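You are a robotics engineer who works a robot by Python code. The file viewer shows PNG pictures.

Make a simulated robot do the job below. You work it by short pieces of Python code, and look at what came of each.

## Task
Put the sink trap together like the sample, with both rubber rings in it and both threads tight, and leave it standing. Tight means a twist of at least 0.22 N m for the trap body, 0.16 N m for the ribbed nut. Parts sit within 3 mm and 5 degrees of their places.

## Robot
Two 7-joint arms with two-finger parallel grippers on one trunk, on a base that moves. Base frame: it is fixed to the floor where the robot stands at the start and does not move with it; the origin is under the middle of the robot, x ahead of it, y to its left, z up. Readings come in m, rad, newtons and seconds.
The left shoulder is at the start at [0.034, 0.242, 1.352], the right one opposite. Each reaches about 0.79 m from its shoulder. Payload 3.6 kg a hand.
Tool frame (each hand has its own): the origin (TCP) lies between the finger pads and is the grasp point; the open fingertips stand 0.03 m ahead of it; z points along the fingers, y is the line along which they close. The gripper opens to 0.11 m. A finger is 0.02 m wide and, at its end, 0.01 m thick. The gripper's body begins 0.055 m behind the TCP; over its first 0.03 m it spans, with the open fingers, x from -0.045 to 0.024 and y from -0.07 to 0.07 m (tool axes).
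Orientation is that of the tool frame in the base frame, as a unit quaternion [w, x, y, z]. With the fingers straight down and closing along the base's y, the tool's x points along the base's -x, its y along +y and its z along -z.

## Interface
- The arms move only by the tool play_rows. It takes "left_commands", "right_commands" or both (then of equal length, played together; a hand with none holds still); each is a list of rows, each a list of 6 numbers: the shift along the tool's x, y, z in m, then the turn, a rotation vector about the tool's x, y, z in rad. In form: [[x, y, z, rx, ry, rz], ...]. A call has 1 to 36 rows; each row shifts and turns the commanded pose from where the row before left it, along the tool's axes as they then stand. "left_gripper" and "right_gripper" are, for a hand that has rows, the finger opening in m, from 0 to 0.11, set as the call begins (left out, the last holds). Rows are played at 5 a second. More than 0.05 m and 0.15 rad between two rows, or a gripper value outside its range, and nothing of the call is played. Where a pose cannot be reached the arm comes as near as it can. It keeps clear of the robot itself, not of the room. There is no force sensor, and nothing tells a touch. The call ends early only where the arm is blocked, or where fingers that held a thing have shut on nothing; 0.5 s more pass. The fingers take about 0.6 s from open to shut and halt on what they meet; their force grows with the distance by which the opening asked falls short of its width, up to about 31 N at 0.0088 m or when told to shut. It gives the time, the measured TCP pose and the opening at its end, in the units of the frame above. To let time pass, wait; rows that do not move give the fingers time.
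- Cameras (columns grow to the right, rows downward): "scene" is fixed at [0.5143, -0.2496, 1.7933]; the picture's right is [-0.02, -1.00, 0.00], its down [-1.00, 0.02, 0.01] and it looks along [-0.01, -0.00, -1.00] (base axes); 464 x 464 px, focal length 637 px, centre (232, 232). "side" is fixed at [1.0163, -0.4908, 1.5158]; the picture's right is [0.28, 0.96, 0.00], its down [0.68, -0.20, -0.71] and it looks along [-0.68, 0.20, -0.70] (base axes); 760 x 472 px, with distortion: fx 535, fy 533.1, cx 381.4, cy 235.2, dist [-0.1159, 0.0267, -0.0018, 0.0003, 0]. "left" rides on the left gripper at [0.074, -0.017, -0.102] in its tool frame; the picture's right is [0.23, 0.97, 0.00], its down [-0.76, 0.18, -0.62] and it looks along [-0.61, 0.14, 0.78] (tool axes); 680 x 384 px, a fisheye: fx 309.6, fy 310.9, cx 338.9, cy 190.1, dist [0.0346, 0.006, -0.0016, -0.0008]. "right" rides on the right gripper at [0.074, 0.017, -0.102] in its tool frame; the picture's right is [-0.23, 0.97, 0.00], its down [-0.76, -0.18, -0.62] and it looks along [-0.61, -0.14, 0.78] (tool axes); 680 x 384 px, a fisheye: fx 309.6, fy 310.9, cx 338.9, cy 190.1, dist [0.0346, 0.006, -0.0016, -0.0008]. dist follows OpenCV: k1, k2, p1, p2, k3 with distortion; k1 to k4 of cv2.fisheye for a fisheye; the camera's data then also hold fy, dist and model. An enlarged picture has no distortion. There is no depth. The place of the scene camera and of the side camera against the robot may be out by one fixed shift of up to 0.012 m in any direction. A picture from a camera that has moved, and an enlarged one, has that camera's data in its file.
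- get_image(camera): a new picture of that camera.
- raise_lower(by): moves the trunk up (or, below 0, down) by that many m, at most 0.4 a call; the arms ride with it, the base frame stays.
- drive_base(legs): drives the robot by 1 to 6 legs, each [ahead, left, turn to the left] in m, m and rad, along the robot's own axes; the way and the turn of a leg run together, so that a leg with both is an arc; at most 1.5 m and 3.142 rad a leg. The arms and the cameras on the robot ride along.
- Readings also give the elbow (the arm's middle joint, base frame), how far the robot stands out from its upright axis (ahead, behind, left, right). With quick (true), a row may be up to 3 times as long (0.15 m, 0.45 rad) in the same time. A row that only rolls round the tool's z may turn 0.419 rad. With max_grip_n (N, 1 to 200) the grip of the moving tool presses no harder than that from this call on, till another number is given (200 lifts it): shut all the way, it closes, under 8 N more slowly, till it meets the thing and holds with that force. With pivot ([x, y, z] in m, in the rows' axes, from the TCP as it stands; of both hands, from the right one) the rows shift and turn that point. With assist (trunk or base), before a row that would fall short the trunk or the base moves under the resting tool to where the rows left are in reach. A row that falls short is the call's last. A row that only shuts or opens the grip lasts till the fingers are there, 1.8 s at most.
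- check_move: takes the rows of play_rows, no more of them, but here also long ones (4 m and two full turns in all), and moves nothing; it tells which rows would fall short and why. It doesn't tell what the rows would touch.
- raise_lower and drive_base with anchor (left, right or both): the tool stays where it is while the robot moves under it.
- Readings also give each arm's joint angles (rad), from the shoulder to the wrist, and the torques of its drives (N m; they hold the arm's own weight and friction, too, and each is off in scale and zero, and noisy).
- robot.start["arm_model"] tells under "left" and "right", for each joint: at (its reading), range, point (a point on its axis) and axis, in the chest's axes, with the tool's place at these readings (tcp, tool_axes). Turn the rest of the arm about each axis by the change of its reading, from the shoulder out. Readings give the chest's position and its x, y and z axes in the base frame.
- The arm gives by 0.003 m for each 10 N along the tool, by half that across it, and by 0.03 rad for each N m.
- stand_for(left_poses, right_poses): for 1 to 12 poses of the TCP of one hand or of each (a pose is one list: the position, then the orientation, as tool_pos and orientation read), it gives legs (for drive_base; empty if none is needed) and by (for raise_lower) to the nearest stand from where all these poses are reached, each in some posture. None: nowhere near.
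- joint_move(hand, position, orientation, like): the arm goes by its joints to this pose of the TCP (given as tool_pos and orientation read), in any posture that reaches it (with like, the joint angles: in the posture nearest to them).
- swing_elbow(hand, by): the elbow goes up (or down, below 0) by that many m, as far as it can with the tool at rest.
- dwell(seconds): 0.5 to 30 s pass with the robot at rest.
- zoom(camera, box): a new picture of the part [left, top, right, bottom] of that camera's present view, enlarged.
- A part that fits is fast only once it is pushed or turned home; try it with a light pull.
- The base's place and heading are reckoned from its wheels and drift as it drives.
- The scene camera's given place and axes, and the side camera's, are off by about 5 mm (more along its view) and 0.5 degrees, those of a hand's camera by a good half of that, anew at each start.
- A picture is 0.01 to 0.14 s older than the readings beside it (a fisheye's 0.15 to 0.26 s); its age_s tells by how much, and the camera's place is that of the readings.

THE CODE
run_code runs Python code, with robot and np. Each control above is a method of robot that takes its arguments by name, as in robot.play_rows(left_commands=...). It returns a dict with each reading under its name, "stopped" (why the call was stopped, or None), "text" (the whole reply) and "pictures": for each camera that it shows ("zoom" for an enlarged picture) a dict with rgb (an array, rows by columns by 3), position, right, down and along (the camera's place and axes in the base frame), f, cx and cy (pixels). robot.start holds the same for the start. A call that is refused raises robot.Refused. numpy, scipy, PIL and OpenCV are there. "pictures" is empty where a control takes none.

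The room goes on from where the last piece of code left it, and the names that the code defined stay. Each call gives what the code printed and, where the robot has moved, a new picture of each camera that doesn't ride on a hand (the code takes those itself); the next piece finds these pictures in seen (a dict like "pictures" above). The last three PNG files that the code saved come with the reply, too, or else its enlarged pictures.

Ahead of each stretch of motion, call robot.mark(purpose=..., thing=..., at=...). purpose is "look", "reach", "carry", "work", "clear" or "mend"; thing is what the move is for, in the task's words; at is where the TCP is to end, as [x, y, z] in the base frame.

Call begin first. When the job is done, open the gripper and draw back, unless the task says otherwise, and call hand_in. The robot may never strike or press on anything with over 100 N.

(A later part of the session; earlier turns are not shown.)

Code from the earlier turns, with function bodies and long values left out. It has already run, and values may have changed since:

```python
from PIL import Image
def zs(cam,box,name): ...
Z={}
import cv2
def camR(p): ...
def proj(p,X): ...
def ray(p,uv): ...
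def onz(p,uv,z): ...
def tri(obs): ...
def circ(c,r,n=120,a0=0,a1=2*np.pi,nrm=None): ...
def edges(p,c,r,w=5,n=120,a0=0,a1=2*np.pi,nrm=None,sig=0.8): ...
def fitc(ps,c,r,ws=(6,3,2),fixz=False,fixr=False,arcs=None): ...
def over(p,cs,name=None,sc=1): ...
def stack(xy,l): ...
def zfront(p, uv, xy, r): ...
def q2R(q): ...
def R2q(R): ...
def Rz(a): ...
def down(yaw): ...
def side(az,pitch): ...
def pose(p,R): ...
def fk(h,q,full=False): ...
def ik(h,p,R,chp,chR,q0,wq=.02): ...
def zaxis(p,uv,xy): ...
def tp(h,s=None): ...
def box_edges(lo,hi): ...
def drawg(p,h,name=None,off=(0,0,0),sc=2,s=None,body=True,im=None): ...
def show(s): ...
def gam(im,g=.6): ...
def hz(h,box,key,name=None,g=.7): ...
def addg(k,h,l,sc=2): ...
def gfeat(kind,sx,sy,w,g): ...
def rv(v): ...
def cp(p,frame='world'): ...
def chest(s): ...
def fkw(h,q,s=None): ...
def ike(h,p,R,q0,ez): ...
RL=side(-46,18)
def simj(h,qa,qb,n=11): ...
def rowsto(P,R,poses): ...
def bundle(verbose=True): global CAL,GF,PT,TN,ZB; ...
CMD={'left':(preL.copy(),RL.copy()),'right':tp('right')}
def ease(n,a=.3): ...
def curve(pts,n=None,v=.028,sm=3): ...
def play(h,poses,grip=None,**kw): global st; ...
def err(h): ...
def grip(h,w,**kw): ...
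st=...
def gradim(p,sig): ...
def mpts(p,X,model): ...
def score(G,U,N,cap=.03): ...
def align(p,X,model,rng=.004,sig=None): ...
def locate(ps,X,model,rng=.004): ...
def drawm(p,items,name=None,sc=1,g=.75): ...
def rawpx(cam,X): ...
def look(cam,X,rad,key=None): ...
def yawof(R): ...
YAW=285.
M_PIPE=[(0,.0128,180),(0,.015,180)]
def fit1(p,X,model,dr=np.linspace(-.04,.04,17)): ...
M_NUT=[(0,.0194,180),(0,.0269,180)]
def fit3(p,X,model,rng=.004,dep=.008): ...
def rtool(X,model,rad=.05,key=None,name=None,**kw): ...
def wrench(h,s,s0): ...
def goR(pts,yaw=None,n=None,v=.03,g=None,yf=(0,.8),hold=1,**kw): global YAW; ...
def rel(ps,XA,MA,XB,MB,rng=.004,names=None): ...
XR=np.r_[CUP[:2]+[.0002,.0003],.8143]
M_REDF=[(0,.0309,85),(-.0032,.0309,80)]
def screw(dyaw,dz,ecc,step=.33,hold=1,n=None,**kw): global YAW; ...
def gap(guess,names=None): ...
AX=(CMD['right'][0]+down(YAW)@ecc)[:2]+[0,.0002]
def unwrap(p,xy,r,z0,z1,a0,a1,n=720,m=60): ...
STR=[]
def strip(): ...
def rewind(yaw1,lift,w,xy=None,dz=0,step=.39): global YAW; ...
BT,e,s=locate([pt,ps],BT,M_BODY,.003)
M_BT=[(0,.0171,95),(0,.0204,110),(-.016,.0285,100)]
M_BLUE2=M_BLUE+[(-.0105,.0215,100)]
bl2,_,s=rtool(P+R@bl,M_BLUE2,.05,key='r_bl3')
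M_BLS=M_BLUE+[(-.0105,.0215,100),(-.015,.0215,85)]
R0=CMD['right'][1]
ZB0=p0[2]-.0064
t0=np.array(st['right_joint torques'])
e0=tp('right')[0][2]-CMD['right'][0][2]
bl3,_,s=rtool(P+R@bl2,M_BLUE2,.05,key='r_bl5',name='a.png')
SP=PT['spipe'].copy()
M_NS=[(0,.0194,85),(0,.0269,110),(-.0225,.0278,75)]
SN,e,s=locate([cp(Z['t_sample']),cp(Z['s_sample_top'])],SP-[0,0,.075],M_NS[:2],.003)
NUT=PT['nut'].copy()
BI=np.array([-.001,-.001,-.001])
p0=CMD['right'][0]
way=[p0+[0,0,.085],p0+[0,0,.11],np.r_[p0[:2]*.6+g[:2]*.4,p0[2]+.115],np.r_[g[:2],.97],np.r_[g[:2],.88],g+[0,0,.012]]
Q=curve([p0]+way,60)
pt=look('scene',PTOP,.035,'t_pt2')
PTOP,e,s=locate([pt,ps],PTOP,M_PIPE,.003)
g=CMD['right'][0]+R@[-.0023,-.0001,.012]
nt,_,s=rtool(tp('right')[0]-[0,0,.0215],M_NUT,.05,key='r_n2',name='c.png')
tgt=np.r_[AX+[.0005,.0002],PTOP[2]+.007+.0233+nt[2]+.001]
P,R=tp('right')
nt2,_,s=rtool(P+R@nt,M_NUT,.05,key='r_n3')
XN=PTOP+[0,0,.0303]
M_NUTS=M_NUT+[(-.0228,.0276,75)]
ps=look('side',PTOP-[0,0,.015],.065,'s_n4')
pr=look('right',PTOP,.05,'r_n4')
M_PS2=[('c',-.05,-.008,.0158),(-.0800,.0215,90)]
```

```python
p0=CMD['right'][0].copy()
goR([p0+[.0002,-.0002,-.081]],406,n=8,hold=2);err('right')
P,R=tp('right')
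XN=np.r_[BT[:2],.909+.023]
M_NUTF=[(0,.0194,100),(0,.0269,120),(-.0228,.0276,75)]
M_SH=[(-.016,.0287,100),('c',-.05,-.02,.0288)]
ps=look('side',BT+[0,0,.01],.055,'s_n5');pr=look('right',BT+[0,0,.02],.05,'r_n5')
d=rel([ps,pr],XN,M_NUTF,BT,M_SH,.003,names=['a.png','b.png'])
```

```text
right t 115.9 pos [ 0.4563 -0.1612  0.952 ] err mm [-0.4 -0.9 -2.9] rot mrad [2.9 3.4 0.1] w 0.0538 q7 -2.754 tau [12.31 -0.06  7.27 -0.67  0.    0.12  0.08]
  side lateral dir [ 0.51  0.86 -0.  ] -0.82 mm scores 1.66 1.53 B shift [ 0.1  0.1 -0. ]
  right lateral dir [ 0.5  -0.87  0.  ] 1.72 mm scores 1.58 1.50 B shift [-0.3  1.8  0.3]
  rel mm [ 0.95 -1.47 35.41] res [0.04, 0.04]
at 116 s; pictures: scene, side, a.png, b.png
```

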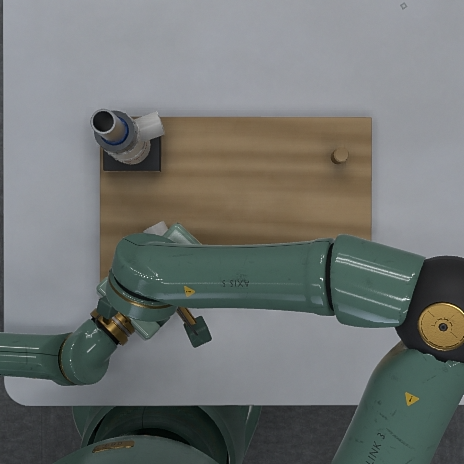

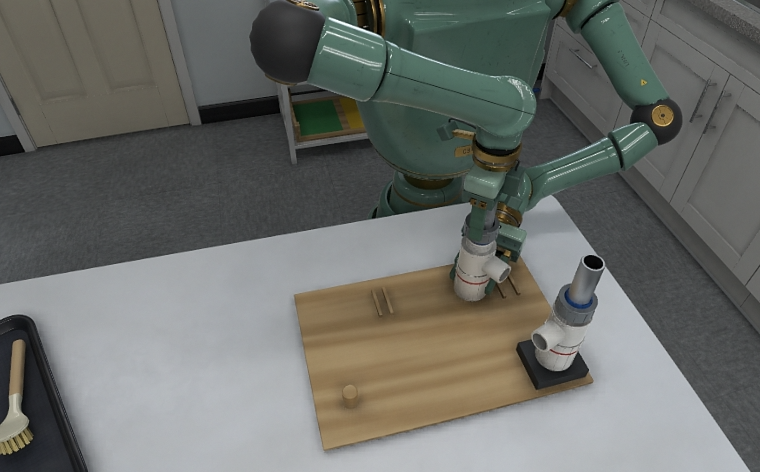

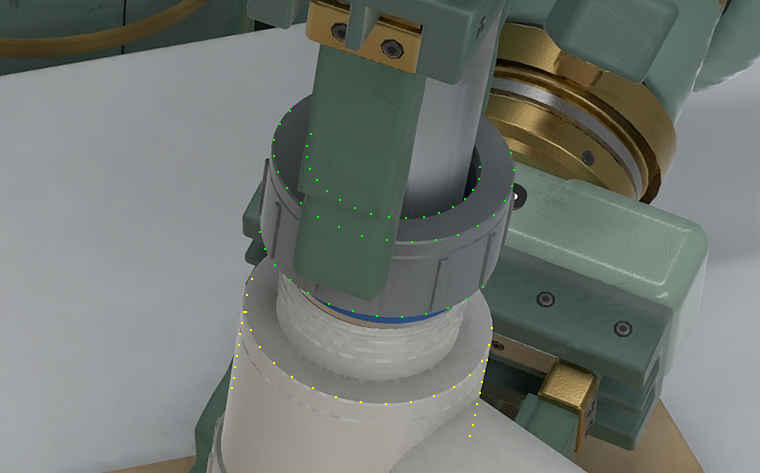

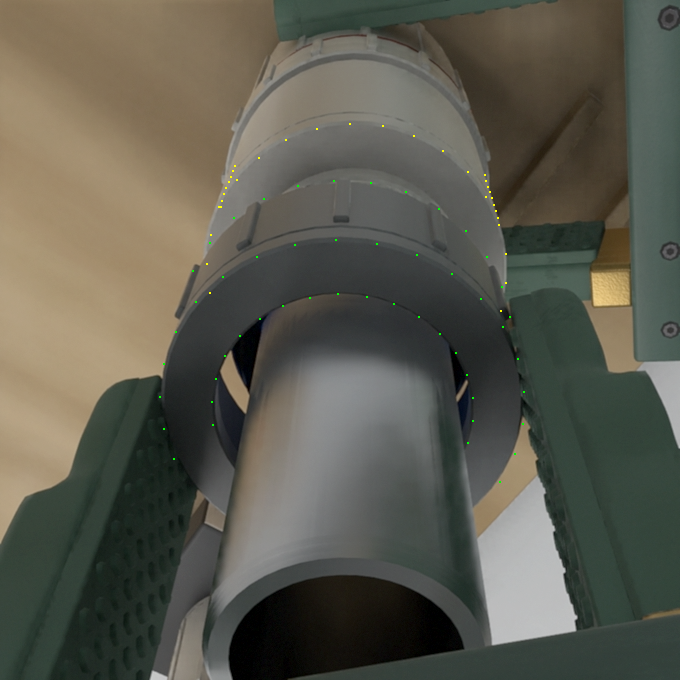

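```python
p0=CMD['right'][0]+[-.0009,.0014,0];R0=CMD['right'][1];ZN0=p0[2]-.0224
def ngap(guess,names=None):
    ps=look('side',BT+[0,0,.01],.055);pr=look('right',BT+[0,0,.013+guess],.05)
    a=align(ps,BT+[0,0,.013+guess],M_NUTF,.003)[0];b=align(ps,BT,M_SH,.0015)[0]
    d=a-ps['position'];t=((b-ps['position'])[:2]@d[:2])/(d[:2]@d[:2]);a=ps['position']+t*d
    P,R=tp('right');n=fit3(pr,P+R@nt,M_NUTF[:2],.003,.004)[0]
    print('nut above final mm',((a-b-[0,0,.013])*1000).round(2),'body shift',((b-BT)*1000).round(1),'in tool',R.T@(n-P),'cmd gap %.2f'%((CMD['right'][0][2]-ZN0)*1000))
    if names: drawm(ps,[(a,M_NUTF),(b,M_SH)],names[0]);drawm(pr,[(n,M_NUTF[:2])],names[1])
    return (a-b)[2]-.013
play('right',[(p0-[0,0,z],R0) for z in (.001,.004,.007,.010,.013,.0155,.0175,.0175)]);err('right');err('left')
ngap(.006,['a.png','b.png'])
```

```text
right t 117.8 pos [ 0.4568 -0.159   0.9377] err mm [ 1.  -0.1  0.3] rot mrad [ 3.4 -2.9 -1.7] w 0.0538 q7 -2.724 tau [10.67 -0.64  5.72 -0.23  0.01  0.09  0.05]
left t 117.8 pos [ 0.4427 -0.1487  0.7938] err mm [-0.2 -0.7  0.6] rot mrad [ 0.2 -0.9 -2.2] w 0.0571 q7 -1.011 tau [10.59 -2.27  5.05  5.22 -0.94 -0.52  0.  ]
nut above final mm [-0.05 -0.08  6.32] body shift [0.  0.3 0.1] in tool [-0.     -0.0002  0.0228] cmd gap 4.90
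at 118 s; pictures: scene, side, a.png, b.png
```

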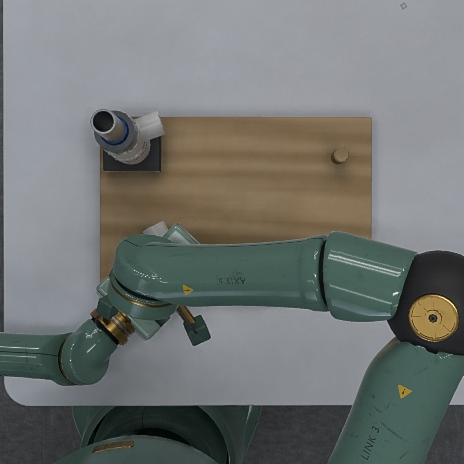

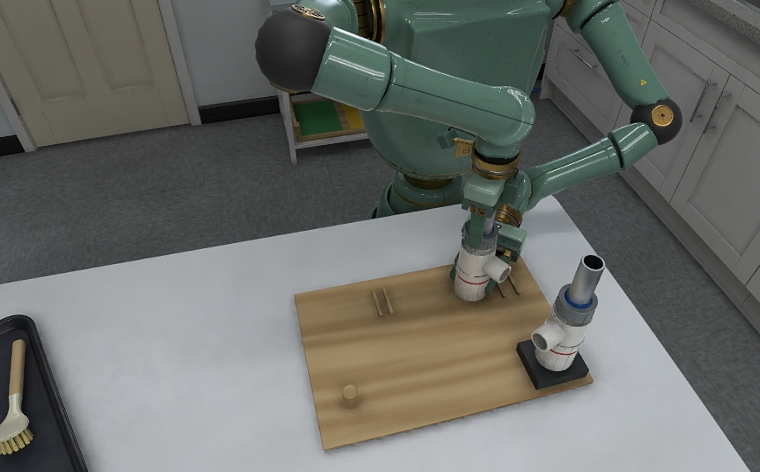

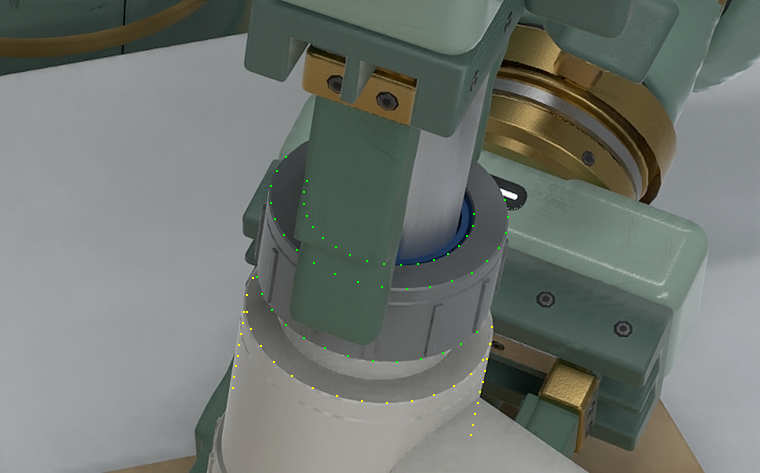

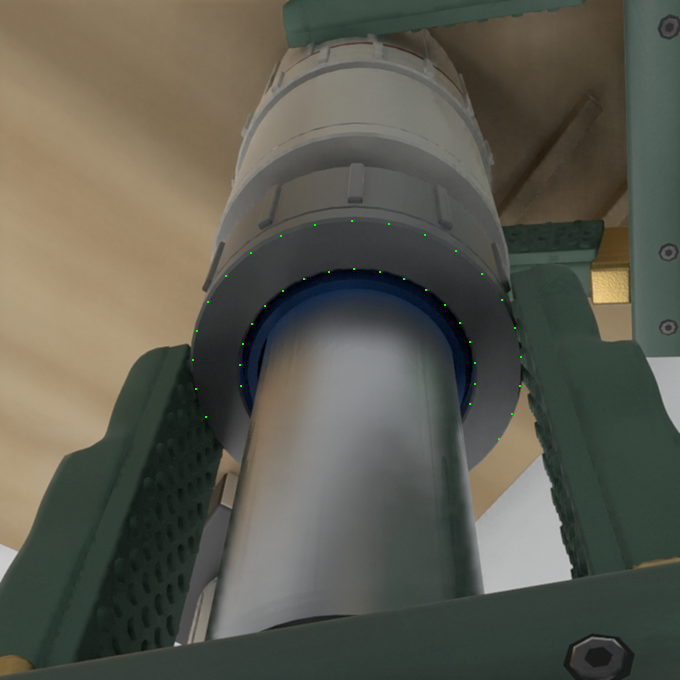

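```python
robot.mark(purpose='work',thing='ribbed nut',at=list(map(float,CMD['right'][0]-[0,0,.005])))
screw(-346,-.0027,np.zeros(3),max_grip_n=12,step=.36);err('right');err('left')
ngap(.0035,['a.png','b.png'])
```

```text
right t 122.2 pos [ 0.4559 -0.1602  0.9333] err mm [ 0.1 -1.3 -1.4] rot mrad [-4.5 -0.3  0. ] w 0.0536 q7 2.946 tau [11.04 -0.74  6.32  0.89 -0.17 -0.22  0.14]
left t 122.2 pos [ 0.4424 -0.1485  0.794 ] err mm [-0.5 -0.5  0.8] rot mrad [-7.3  1.  -5.6] w 0.0571 q7 -1.0 tau [11.44 -4.34  5.99  4.94 -1.26 -0.53 -0.17]
nut above final mm [0.05 0.08 3.52] body shift [0.1 0.8 0.4] in tool [0.0006 0.     0.0204] cmd gap 2.20
at 122 s; pictures: scene, side, a.png, b.png
```

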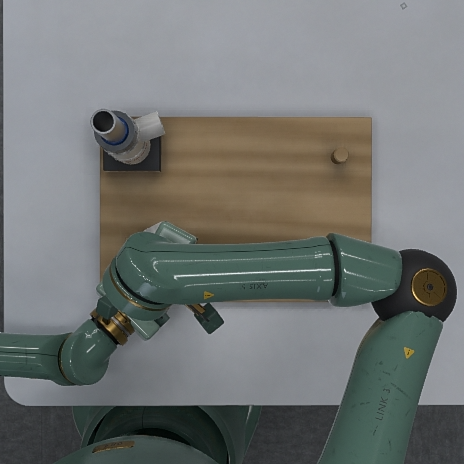

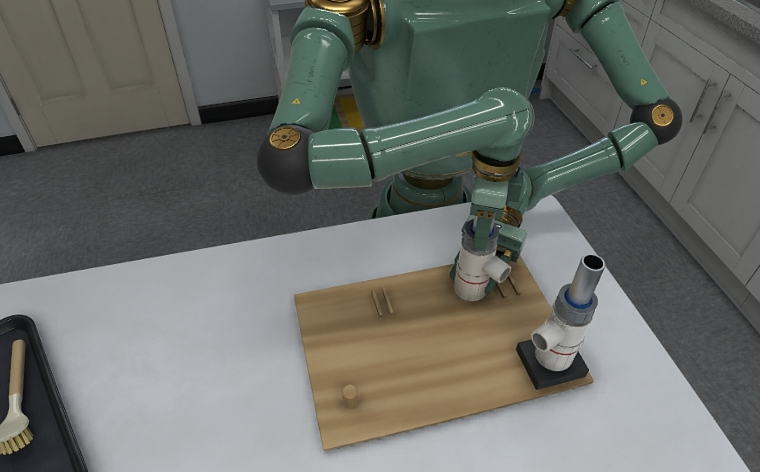

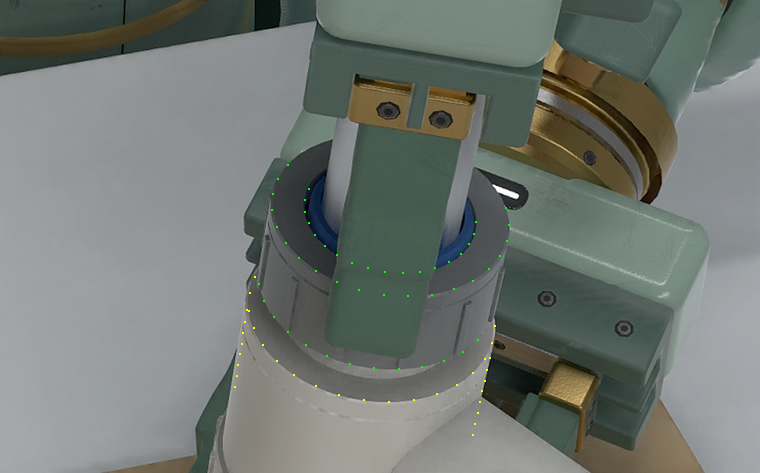

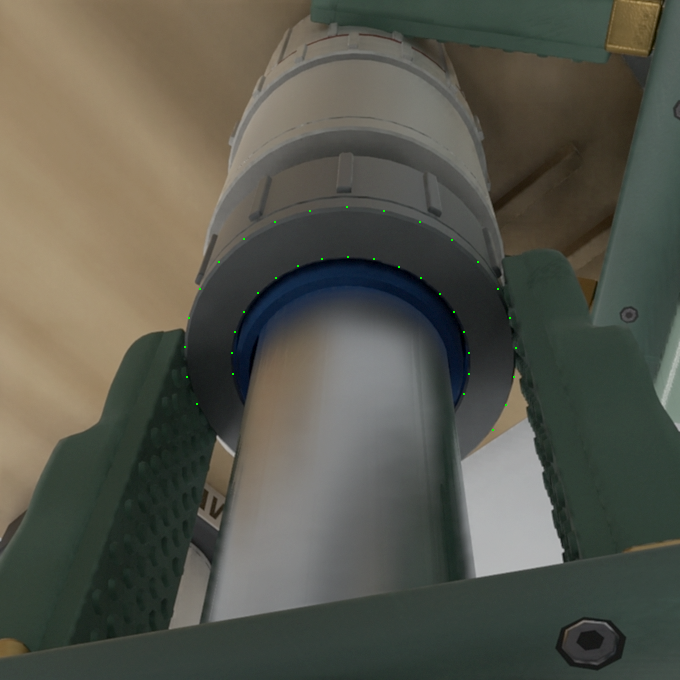

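```python
rewind(412,0,.070,np.array([.4558,-.1597]),dz=.0016);err('right')
grip('right',0.0,max_grip_n=12);err('right')
ngap(.0035)
if not st['stopped']:
    screw(-350,-.0029,np.zeros(3),step=.36);err('right');err('left')
    ngap(.0006,['a.png','b.png'])
```

```text
right t 126.8 pos [ 0.4549 -0.1586  0.9338] err mm [-0.9  1.1 -2.5] rot mrad [1.8 0.9 3.6] w 0.0697 q7 -2.82 tau [12.24 -0.88  7.27 -0.88  0.04  0.21  0.14]
right t 128.6 pos [ 0.4553 -0.1587  0.9335] err mm [-0.5  1.  -2.8] rot mrad [1.8 0.9 3.6] w 0.0542 q7 -2.82 tau [11.99 -0.47  7.42 -0.17  0.27  0.19  0.09]
nut above final mm [-0.03 -0.05  3.55] body shift [-0.5  0.5  0.7] in tool [0.0015 0.     0.0197] cmd gap 3.80
right t 133.3 pos [ 0.4551 -0.1585  0.9301] err mm [-0.7  1.2 -3.3] rot mrad [-2.4 -3.8  0.1] w 0.0543 q7 2.936 tau [12.07  0.21  7.78  1.89  0.17  0.28  0.07]
left t 133.3 pos [ 0.4422 -0.1484  0.794 ] err mm [-0.7 -0.4  0.8] rot mrad [ 2.8 -2.  -2.6] w 0.0571 q7 -1.007 tau [11.37 -2.56  5.5   3.22 -0.81 -0.57  0.08]
nut above final mm [-0.16 -0.27  0.73] body shift [-0.3  0.5  0.6] in tool [0.0015 0.     0.0199] cmd gap 0.90
at 133 s; pictures: scene, side, a.png, b.png
```

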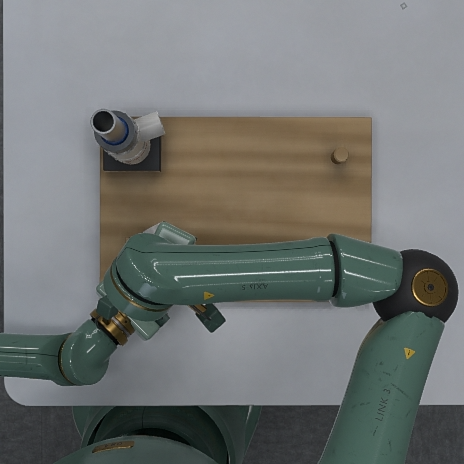

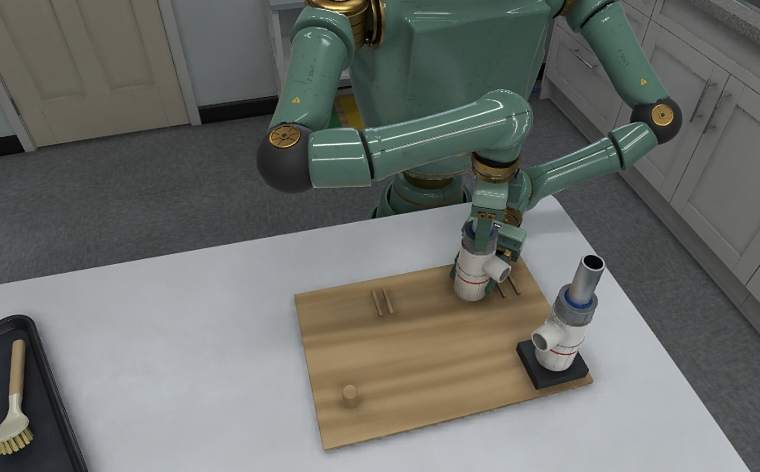

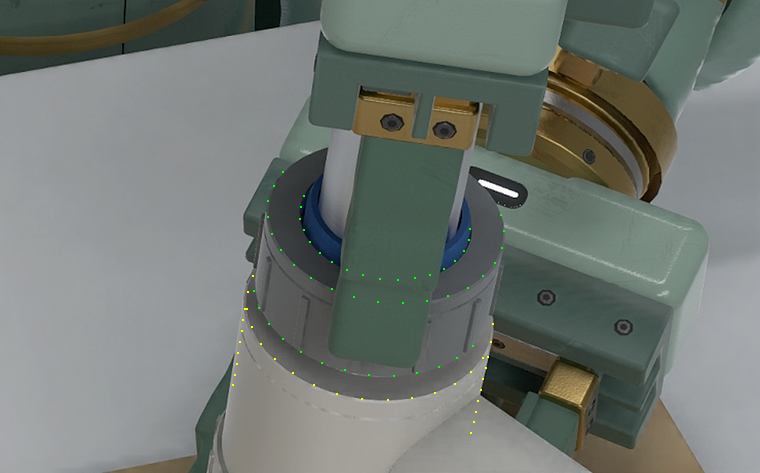

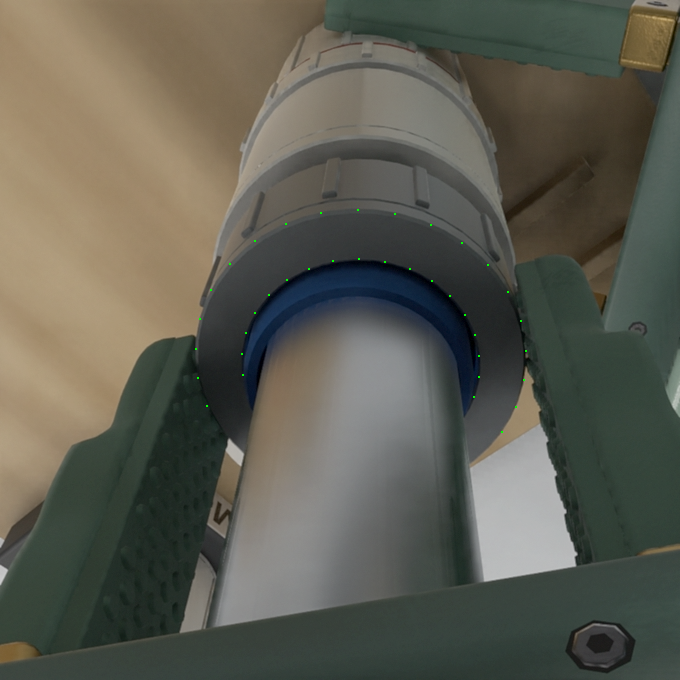

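```python
def nstrip():
    ps=look('side',BT,.05);im=unwrap(ps,[.4551,-.1617],.0283,.884,.910,-90,30,720,80)
    im=np.ascontiguousarray(gam(im,.6));cv2.putText(im,'%.0f'%YAW,(5,20),0,.6,(255,255,0),2);STR.append(im);Image.fromarray(np.vstack(STR[-10:])).save('a.png')
rewind(262,0,.070,np.array([.4552,-.1602]),dz=.0016);err('right')
grip('right',0.0,max_grip_n=11);err('right')
ngap(.0007);STR.clear();strip();nstrip()
for d in (60,20,15,15,15,15,15,15):
    screw(-d,-.003*d/360,np.zeros(3),step=.25);err('right');nstrip()
    if st['right_joint torques'][6]>.30 or st['stopped']:break
strip();err('left');ngap(0,['b.png','c.png']);print(YAW)
```

```text
right t 136.7 pos [ 0.4546 -0.1592  0.9332] err mm [-0.6  1.  -1.8] rot mrad [ 1.1 -4.3  5.2] w 0.0707 q7 -0.274 tau [12.15 -0.5   7.75 -0.24  0.05  0.17  0.07]
right t 138.1 pos [ 0.4544 -0.159   0.9331] err mm [-0.8  1.2 -1.9] rot mrad [ 2.6 -3.   2.4] w 0.0545 q7 -0.272 tau [11.46 -0.98  7.07  0.7   0.21  0.14  0.13]
nut above final mm [-0.1  -0.17  0.72] body shift [-0.5  0.5  0.7] in tool [-0.0005  0.0001  0.0224] cmd gap 2.50
right t 139.5 pos [ 0.4549 -0.1592  0.9316] err mm [-0.3  1.  -2.9] rot mrad [-1.6 -2.3  2.6] w 0.0547 q7 0.714 tau [11.   -0.12  7.71  0.5   0.38  0.21  0.29]
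right t 140.3 pos [ 0.4546 -0.1592  0.9314] err mm [-0.6  1.  -2.9] rot mrad [-6.  -2.1  5.1] w 0.0546 q7 1.037 tau [11.83 -0.86  7.5   0.39  0.02  0.1   0.35]
left t 140.3 pos [ 0.4425 -0.1481  0.7926] err mm [-0.4 -0.1 -0.6] rot mrad [ -0.9   0.1 -11. ] w 0.0571 q7 -1.007 tau [11.71 -2.41  6.19  3.9  -1.02 -0.83  0.1 ]
nut above final mm [-0.02 -0.03  0.27] body shift [-0.4  0.5  0.6] in tool [ 0.0005 -0.0002  0.0228] cmd gap 1.83
182
at 140 s; pictures: scene, side, a.png, b.png, c.png
```

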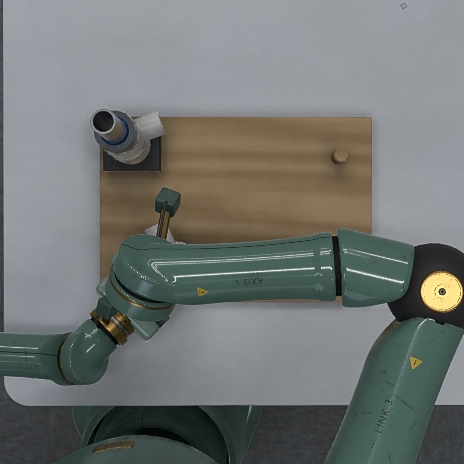

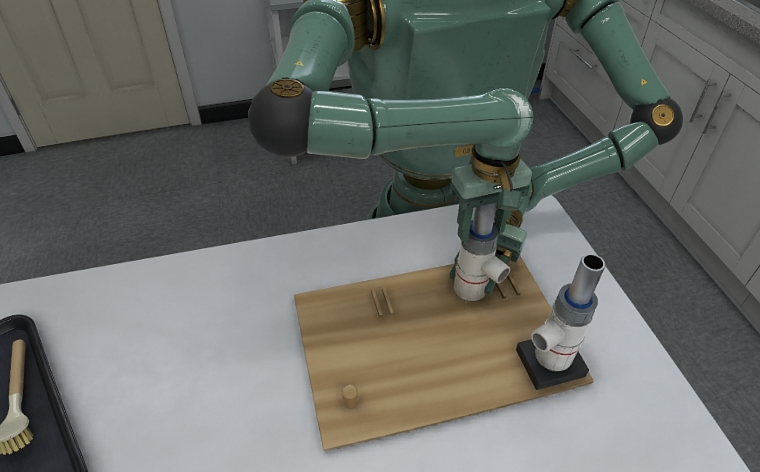

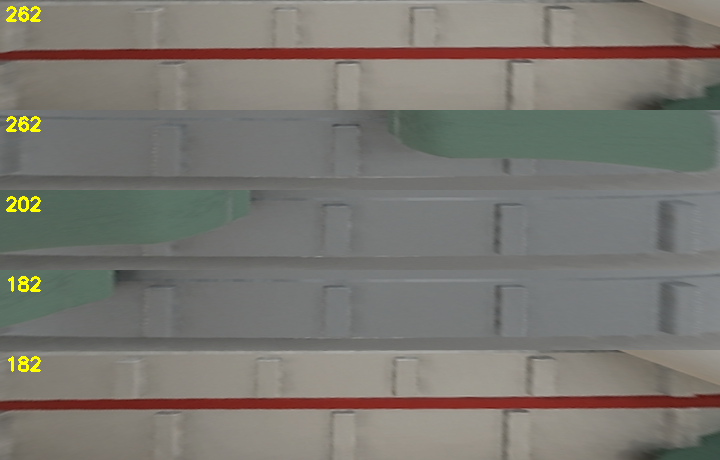

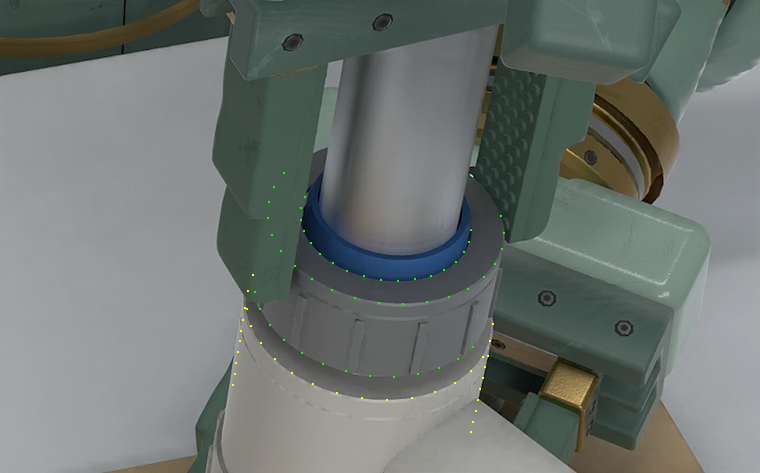

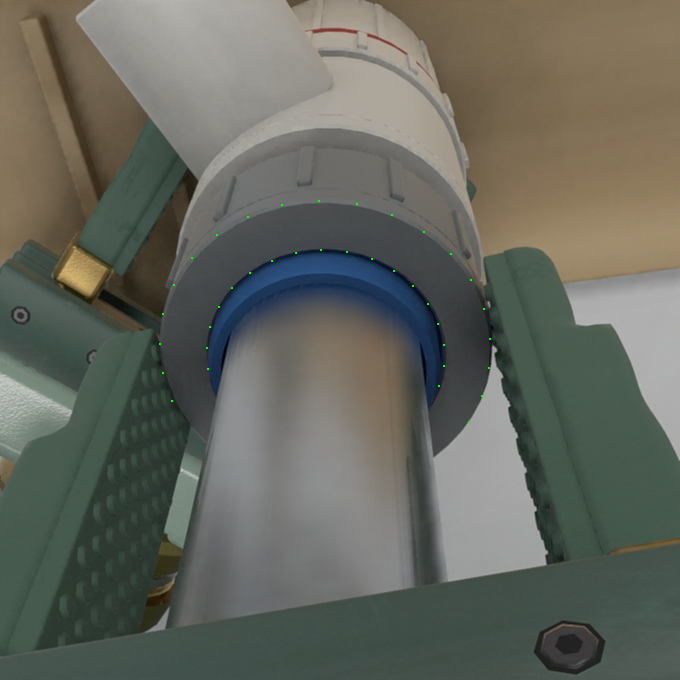

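```python
STR.clear();nstrip();strip()
grip('right',0.0,max_grip_n=22);err('right')
for i in range(3):
    if st['right_joint torques'][6]>.44: break
    screw(-1.0,0,np.zeros(3),n=1);err('right');err('left');nstrip();strip()
```

```text
right t 140.8 pos [ 0.454  -0.1598  0.9325] err mm [-1.2  0.4 -1.8] rot mrad [0.  0.  7.1] w 0.0543 q7 1.035 tau [11.53 -1.04  7.35  0.63  0.36  0.04  0.18]
right t 141.3 pos [ 0.4541 -0.1588  0.9306] err mm [-1.1  1.4 -3.7] rot mrad [-6.  -2.1 12.5] w 0.0544 q7 1.045 tau [11.76 -0.95  8.8   0.27  0.03  0.07  0.4 ]
left t 141.3 pos [ 0.4426 -0.1479  0.7927] err mm [-0.3  0.1 -0.5] rot mrad [ -3.4   1.1 -10.6] w 0.0571 q7 -1.002 tau [11.25 -2.56  6.03  3.74 -1.05 -0.66  0.01]
right t 141.8 pos [ 0.4538 -0.1593  0.9307] err mm [-1.4  0.9 -3.6] rot mrad [ 2. -2. 10.] w 0.0543 q7 1.066 tau [11.77 -0.44  8.6   0.5   0.14  0.06  0.39]
left t 141.8 pos [ 0.4425 -0.148   0.7927] err mm [-0.4  0.  -0.5] rot mrad [ -3.4  -1.9 -12.2] w 0.0571 q7 -1.004 tau [11.75 -2.81  6.03  3.65 -0.79 -0.78  0.05]
right t 142.3 pos [ 0.4536 -0.1597  0.9325] err mm [-1.6  0.5 -1.8] rot mrad [-0.  -2.   9.5] w 0.0543 q7 1.086 tau [11.01 -0.05  7.8   0.57  0.22  0.06  0.36]
left t 142.3 pos [ 0.4425 -0.1479  0.7927] err mm [-0.4  0.1 -0.5] rot mrad [-4.8 -3.1 -7.7] w 0.0571 q7 -1.004 tau [12.16 -3.19  5.8   3.91 -0.79 -0.73  0.03]
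at 142 s; pictures: scene, side, a.png
```

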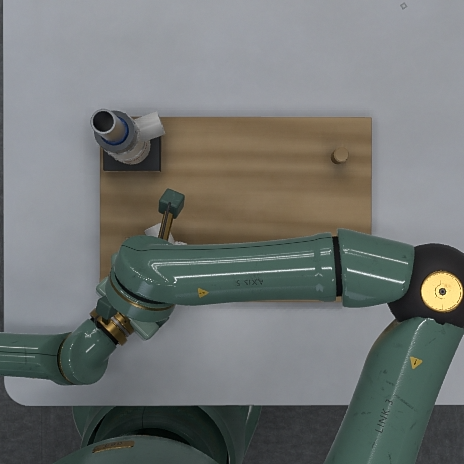

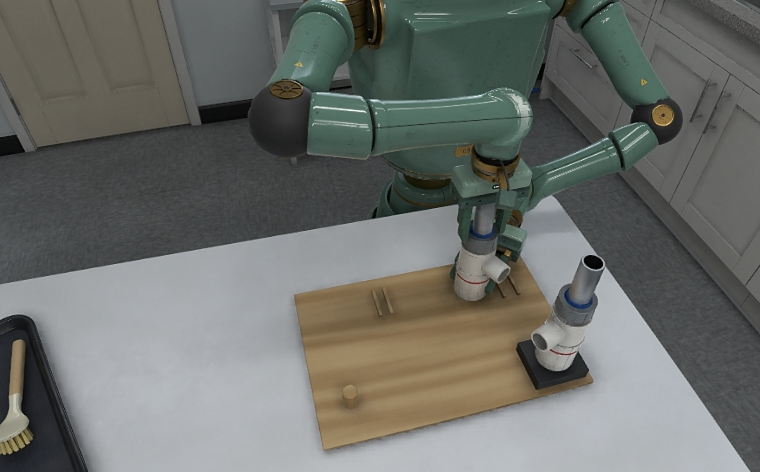

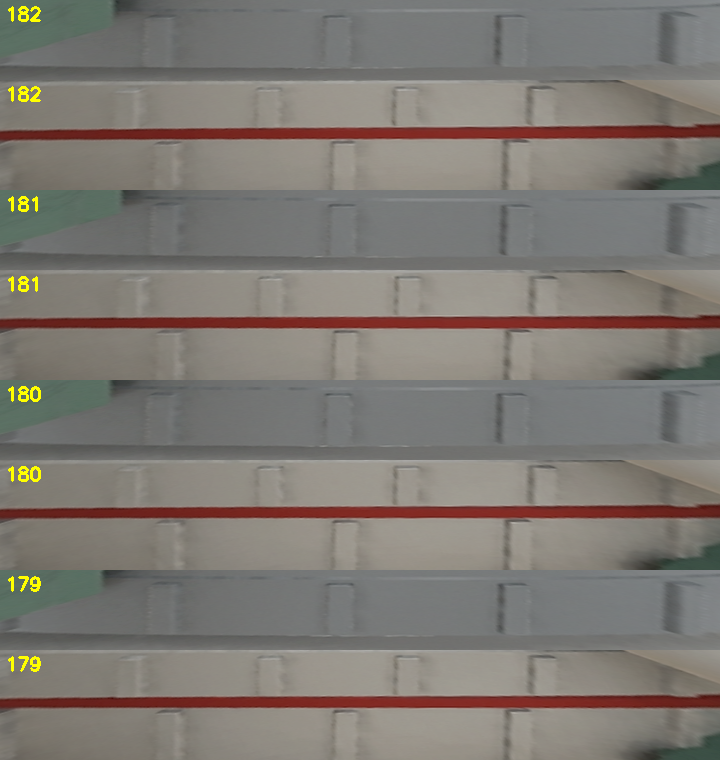

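```python
p0=CMD['right'][0];end=np.array([.42,-.40,1.06])
robot.mark(purpose='clear',thing='ribbed nut',at=list(map(float,end)))
grip('right',.082)
goR([p0+[0,0,.09],p0+[0,0,.125],np.r_[p0[:2]*.6+end[:2]*.4,1.065],end],hold=0);err('right')
l0=CMD['left'][0];lend=l0-.10*RL[:,2]+[0,0,.035]
robot.mark(purpose='clear',thing='trap cup',at=list(map(float,lend)))
grip('left',.085)
play('left',[(p,RL) for p in curve([l0,l0-.06*RL[:,2],lend],7)]+[(lend,RL)]);err('left')
pt=look('scene',BT,.08,'t_f');ps=look('side',BT-[0,0,.02],.125,'s_f')
pt2=look('scene',BT+[0,0,.04],.05);ps2=look('side',BT+[0,0,.04],.065)
a,e,s=locate([pt2,ps2],PTOP,M_PIPE,.003);b,e2,s2=locate([pt2,ps2],PTOP-[0,0,.074],M_NS[:2],.003)
print('pipe top',a,'nut top',b,b-a,'sample',SN-SP)
pl=look('left',XR,.06,'l_f2');ps3=look('side',XR,.06)
r,e3,s3=locate([pl,ps3],XR,M_REDF,.002);print('ring',r,e3,'tilt deg',np.degrees(np.linalg.norm((a-r)[:2])/(a-r)[2]))
ss=look('side',SP-[0,0,.107],.125,'s_fs');ss2=look('side',SP-[0,0,.168],.06)
for p,top in((ps3,a),(ss2,SP)):
    x=align(p,top-[0,0,.1683],M_REDF,.002)[0];d=x-p['position'];t=((top-p['position'])[:2]@d[:2])/(d[:2]@d[:2]);print('ring below pipe top',p['position']+t*d-top)
Image.fromarray(gam(np.hstack([ps['rgb'][:,180:580],ss['rgb'][:,180:580]]),.8)).save('a.png')
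Image.fromarray(gam(pl['rgb'],.8)).save('b.png');Image.fromarray(gam(ps2['rgb'],.8)).save('c.png')
```

```text
right t 146.5 pos [ 0.4182 -0.4002  1.0586] err mm [-1.8 -0.2 -1.4] rot mrad [ 2.  -2.   1.5] w 0.0823 q7 0.216 tau [ 6.03 -5.01  6.69 -0.75 -0.11  0.17  0.13]
left t 149.1 pos [ 0.3754 -0.0788  0.86  ] err mm [-1.4  0.8  0.9] rot mrad [ 4.5  2.1 -2.9] w 0.0853 q7 -1.117 tau [ 9.89 -0.91  4.59  4.82 -1.11 -0.42  0.09]
pipe top [ 0.4551 -0.1612  0.9826] nut top [ 0.4552 -0.1618  0.9093] [ 0.0001 -0.0006 -0.0733] sample [-0.0005 -0.0001 -0.074 ]
ring [ 0.4546 -0.1609  0.8137] [0.8321 0.8321] tilt deg 0.20333162944667724
ring below pipe top [-0.0004 -0.0007 -0.1678]
ring below pipe top [-0.0006 -0.0005 -0.1681]
at 149 s; pictures: scene, side, a.png, b.png, c.png
```

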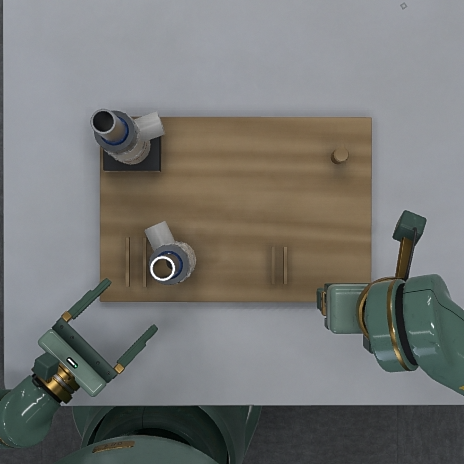

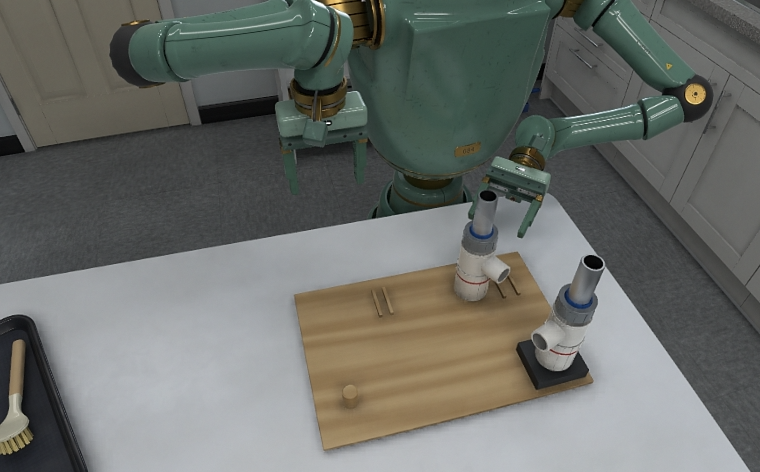

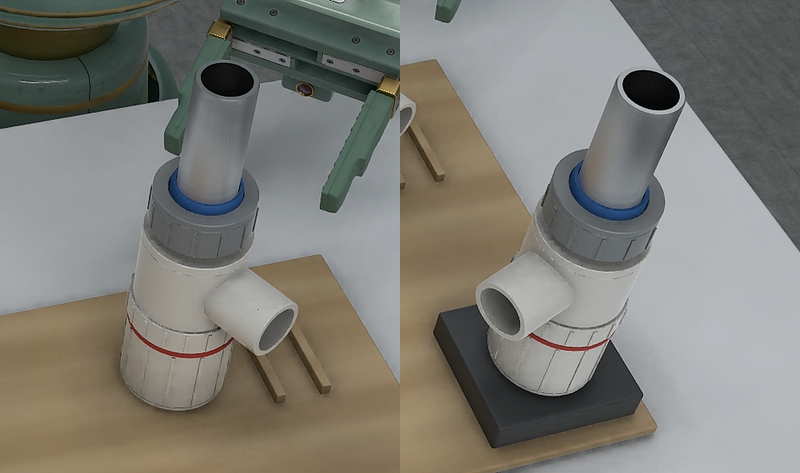

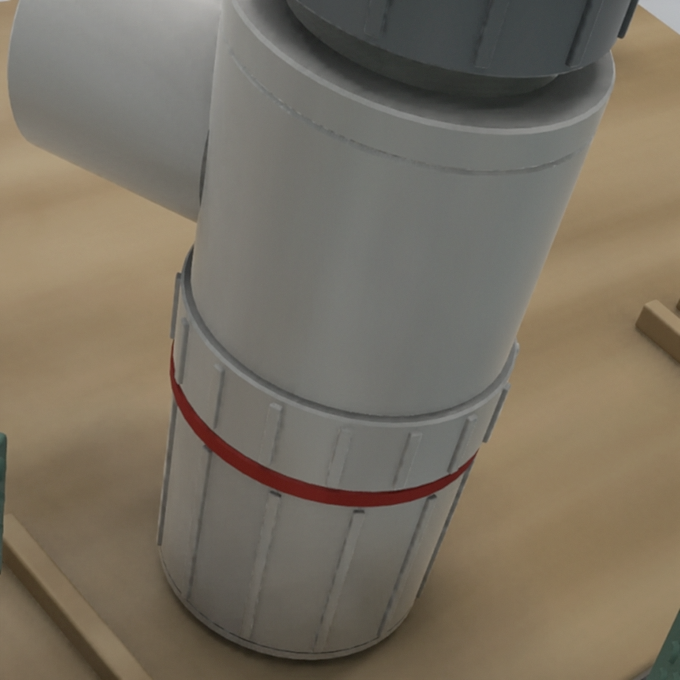

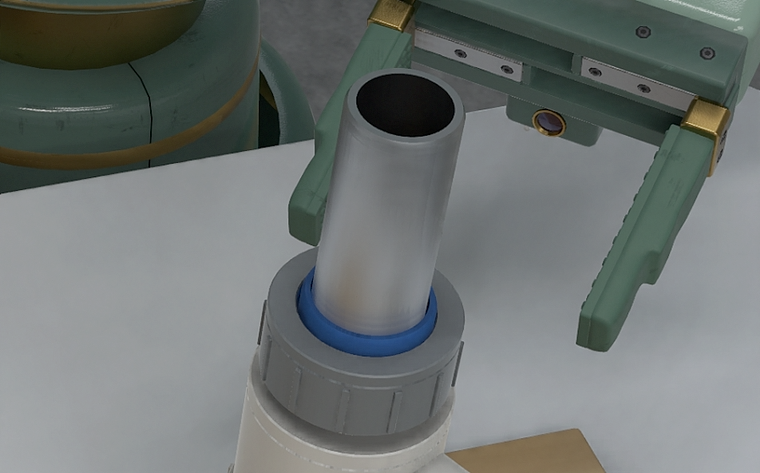

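Request:
hand_in()

```text
Handed in.
```

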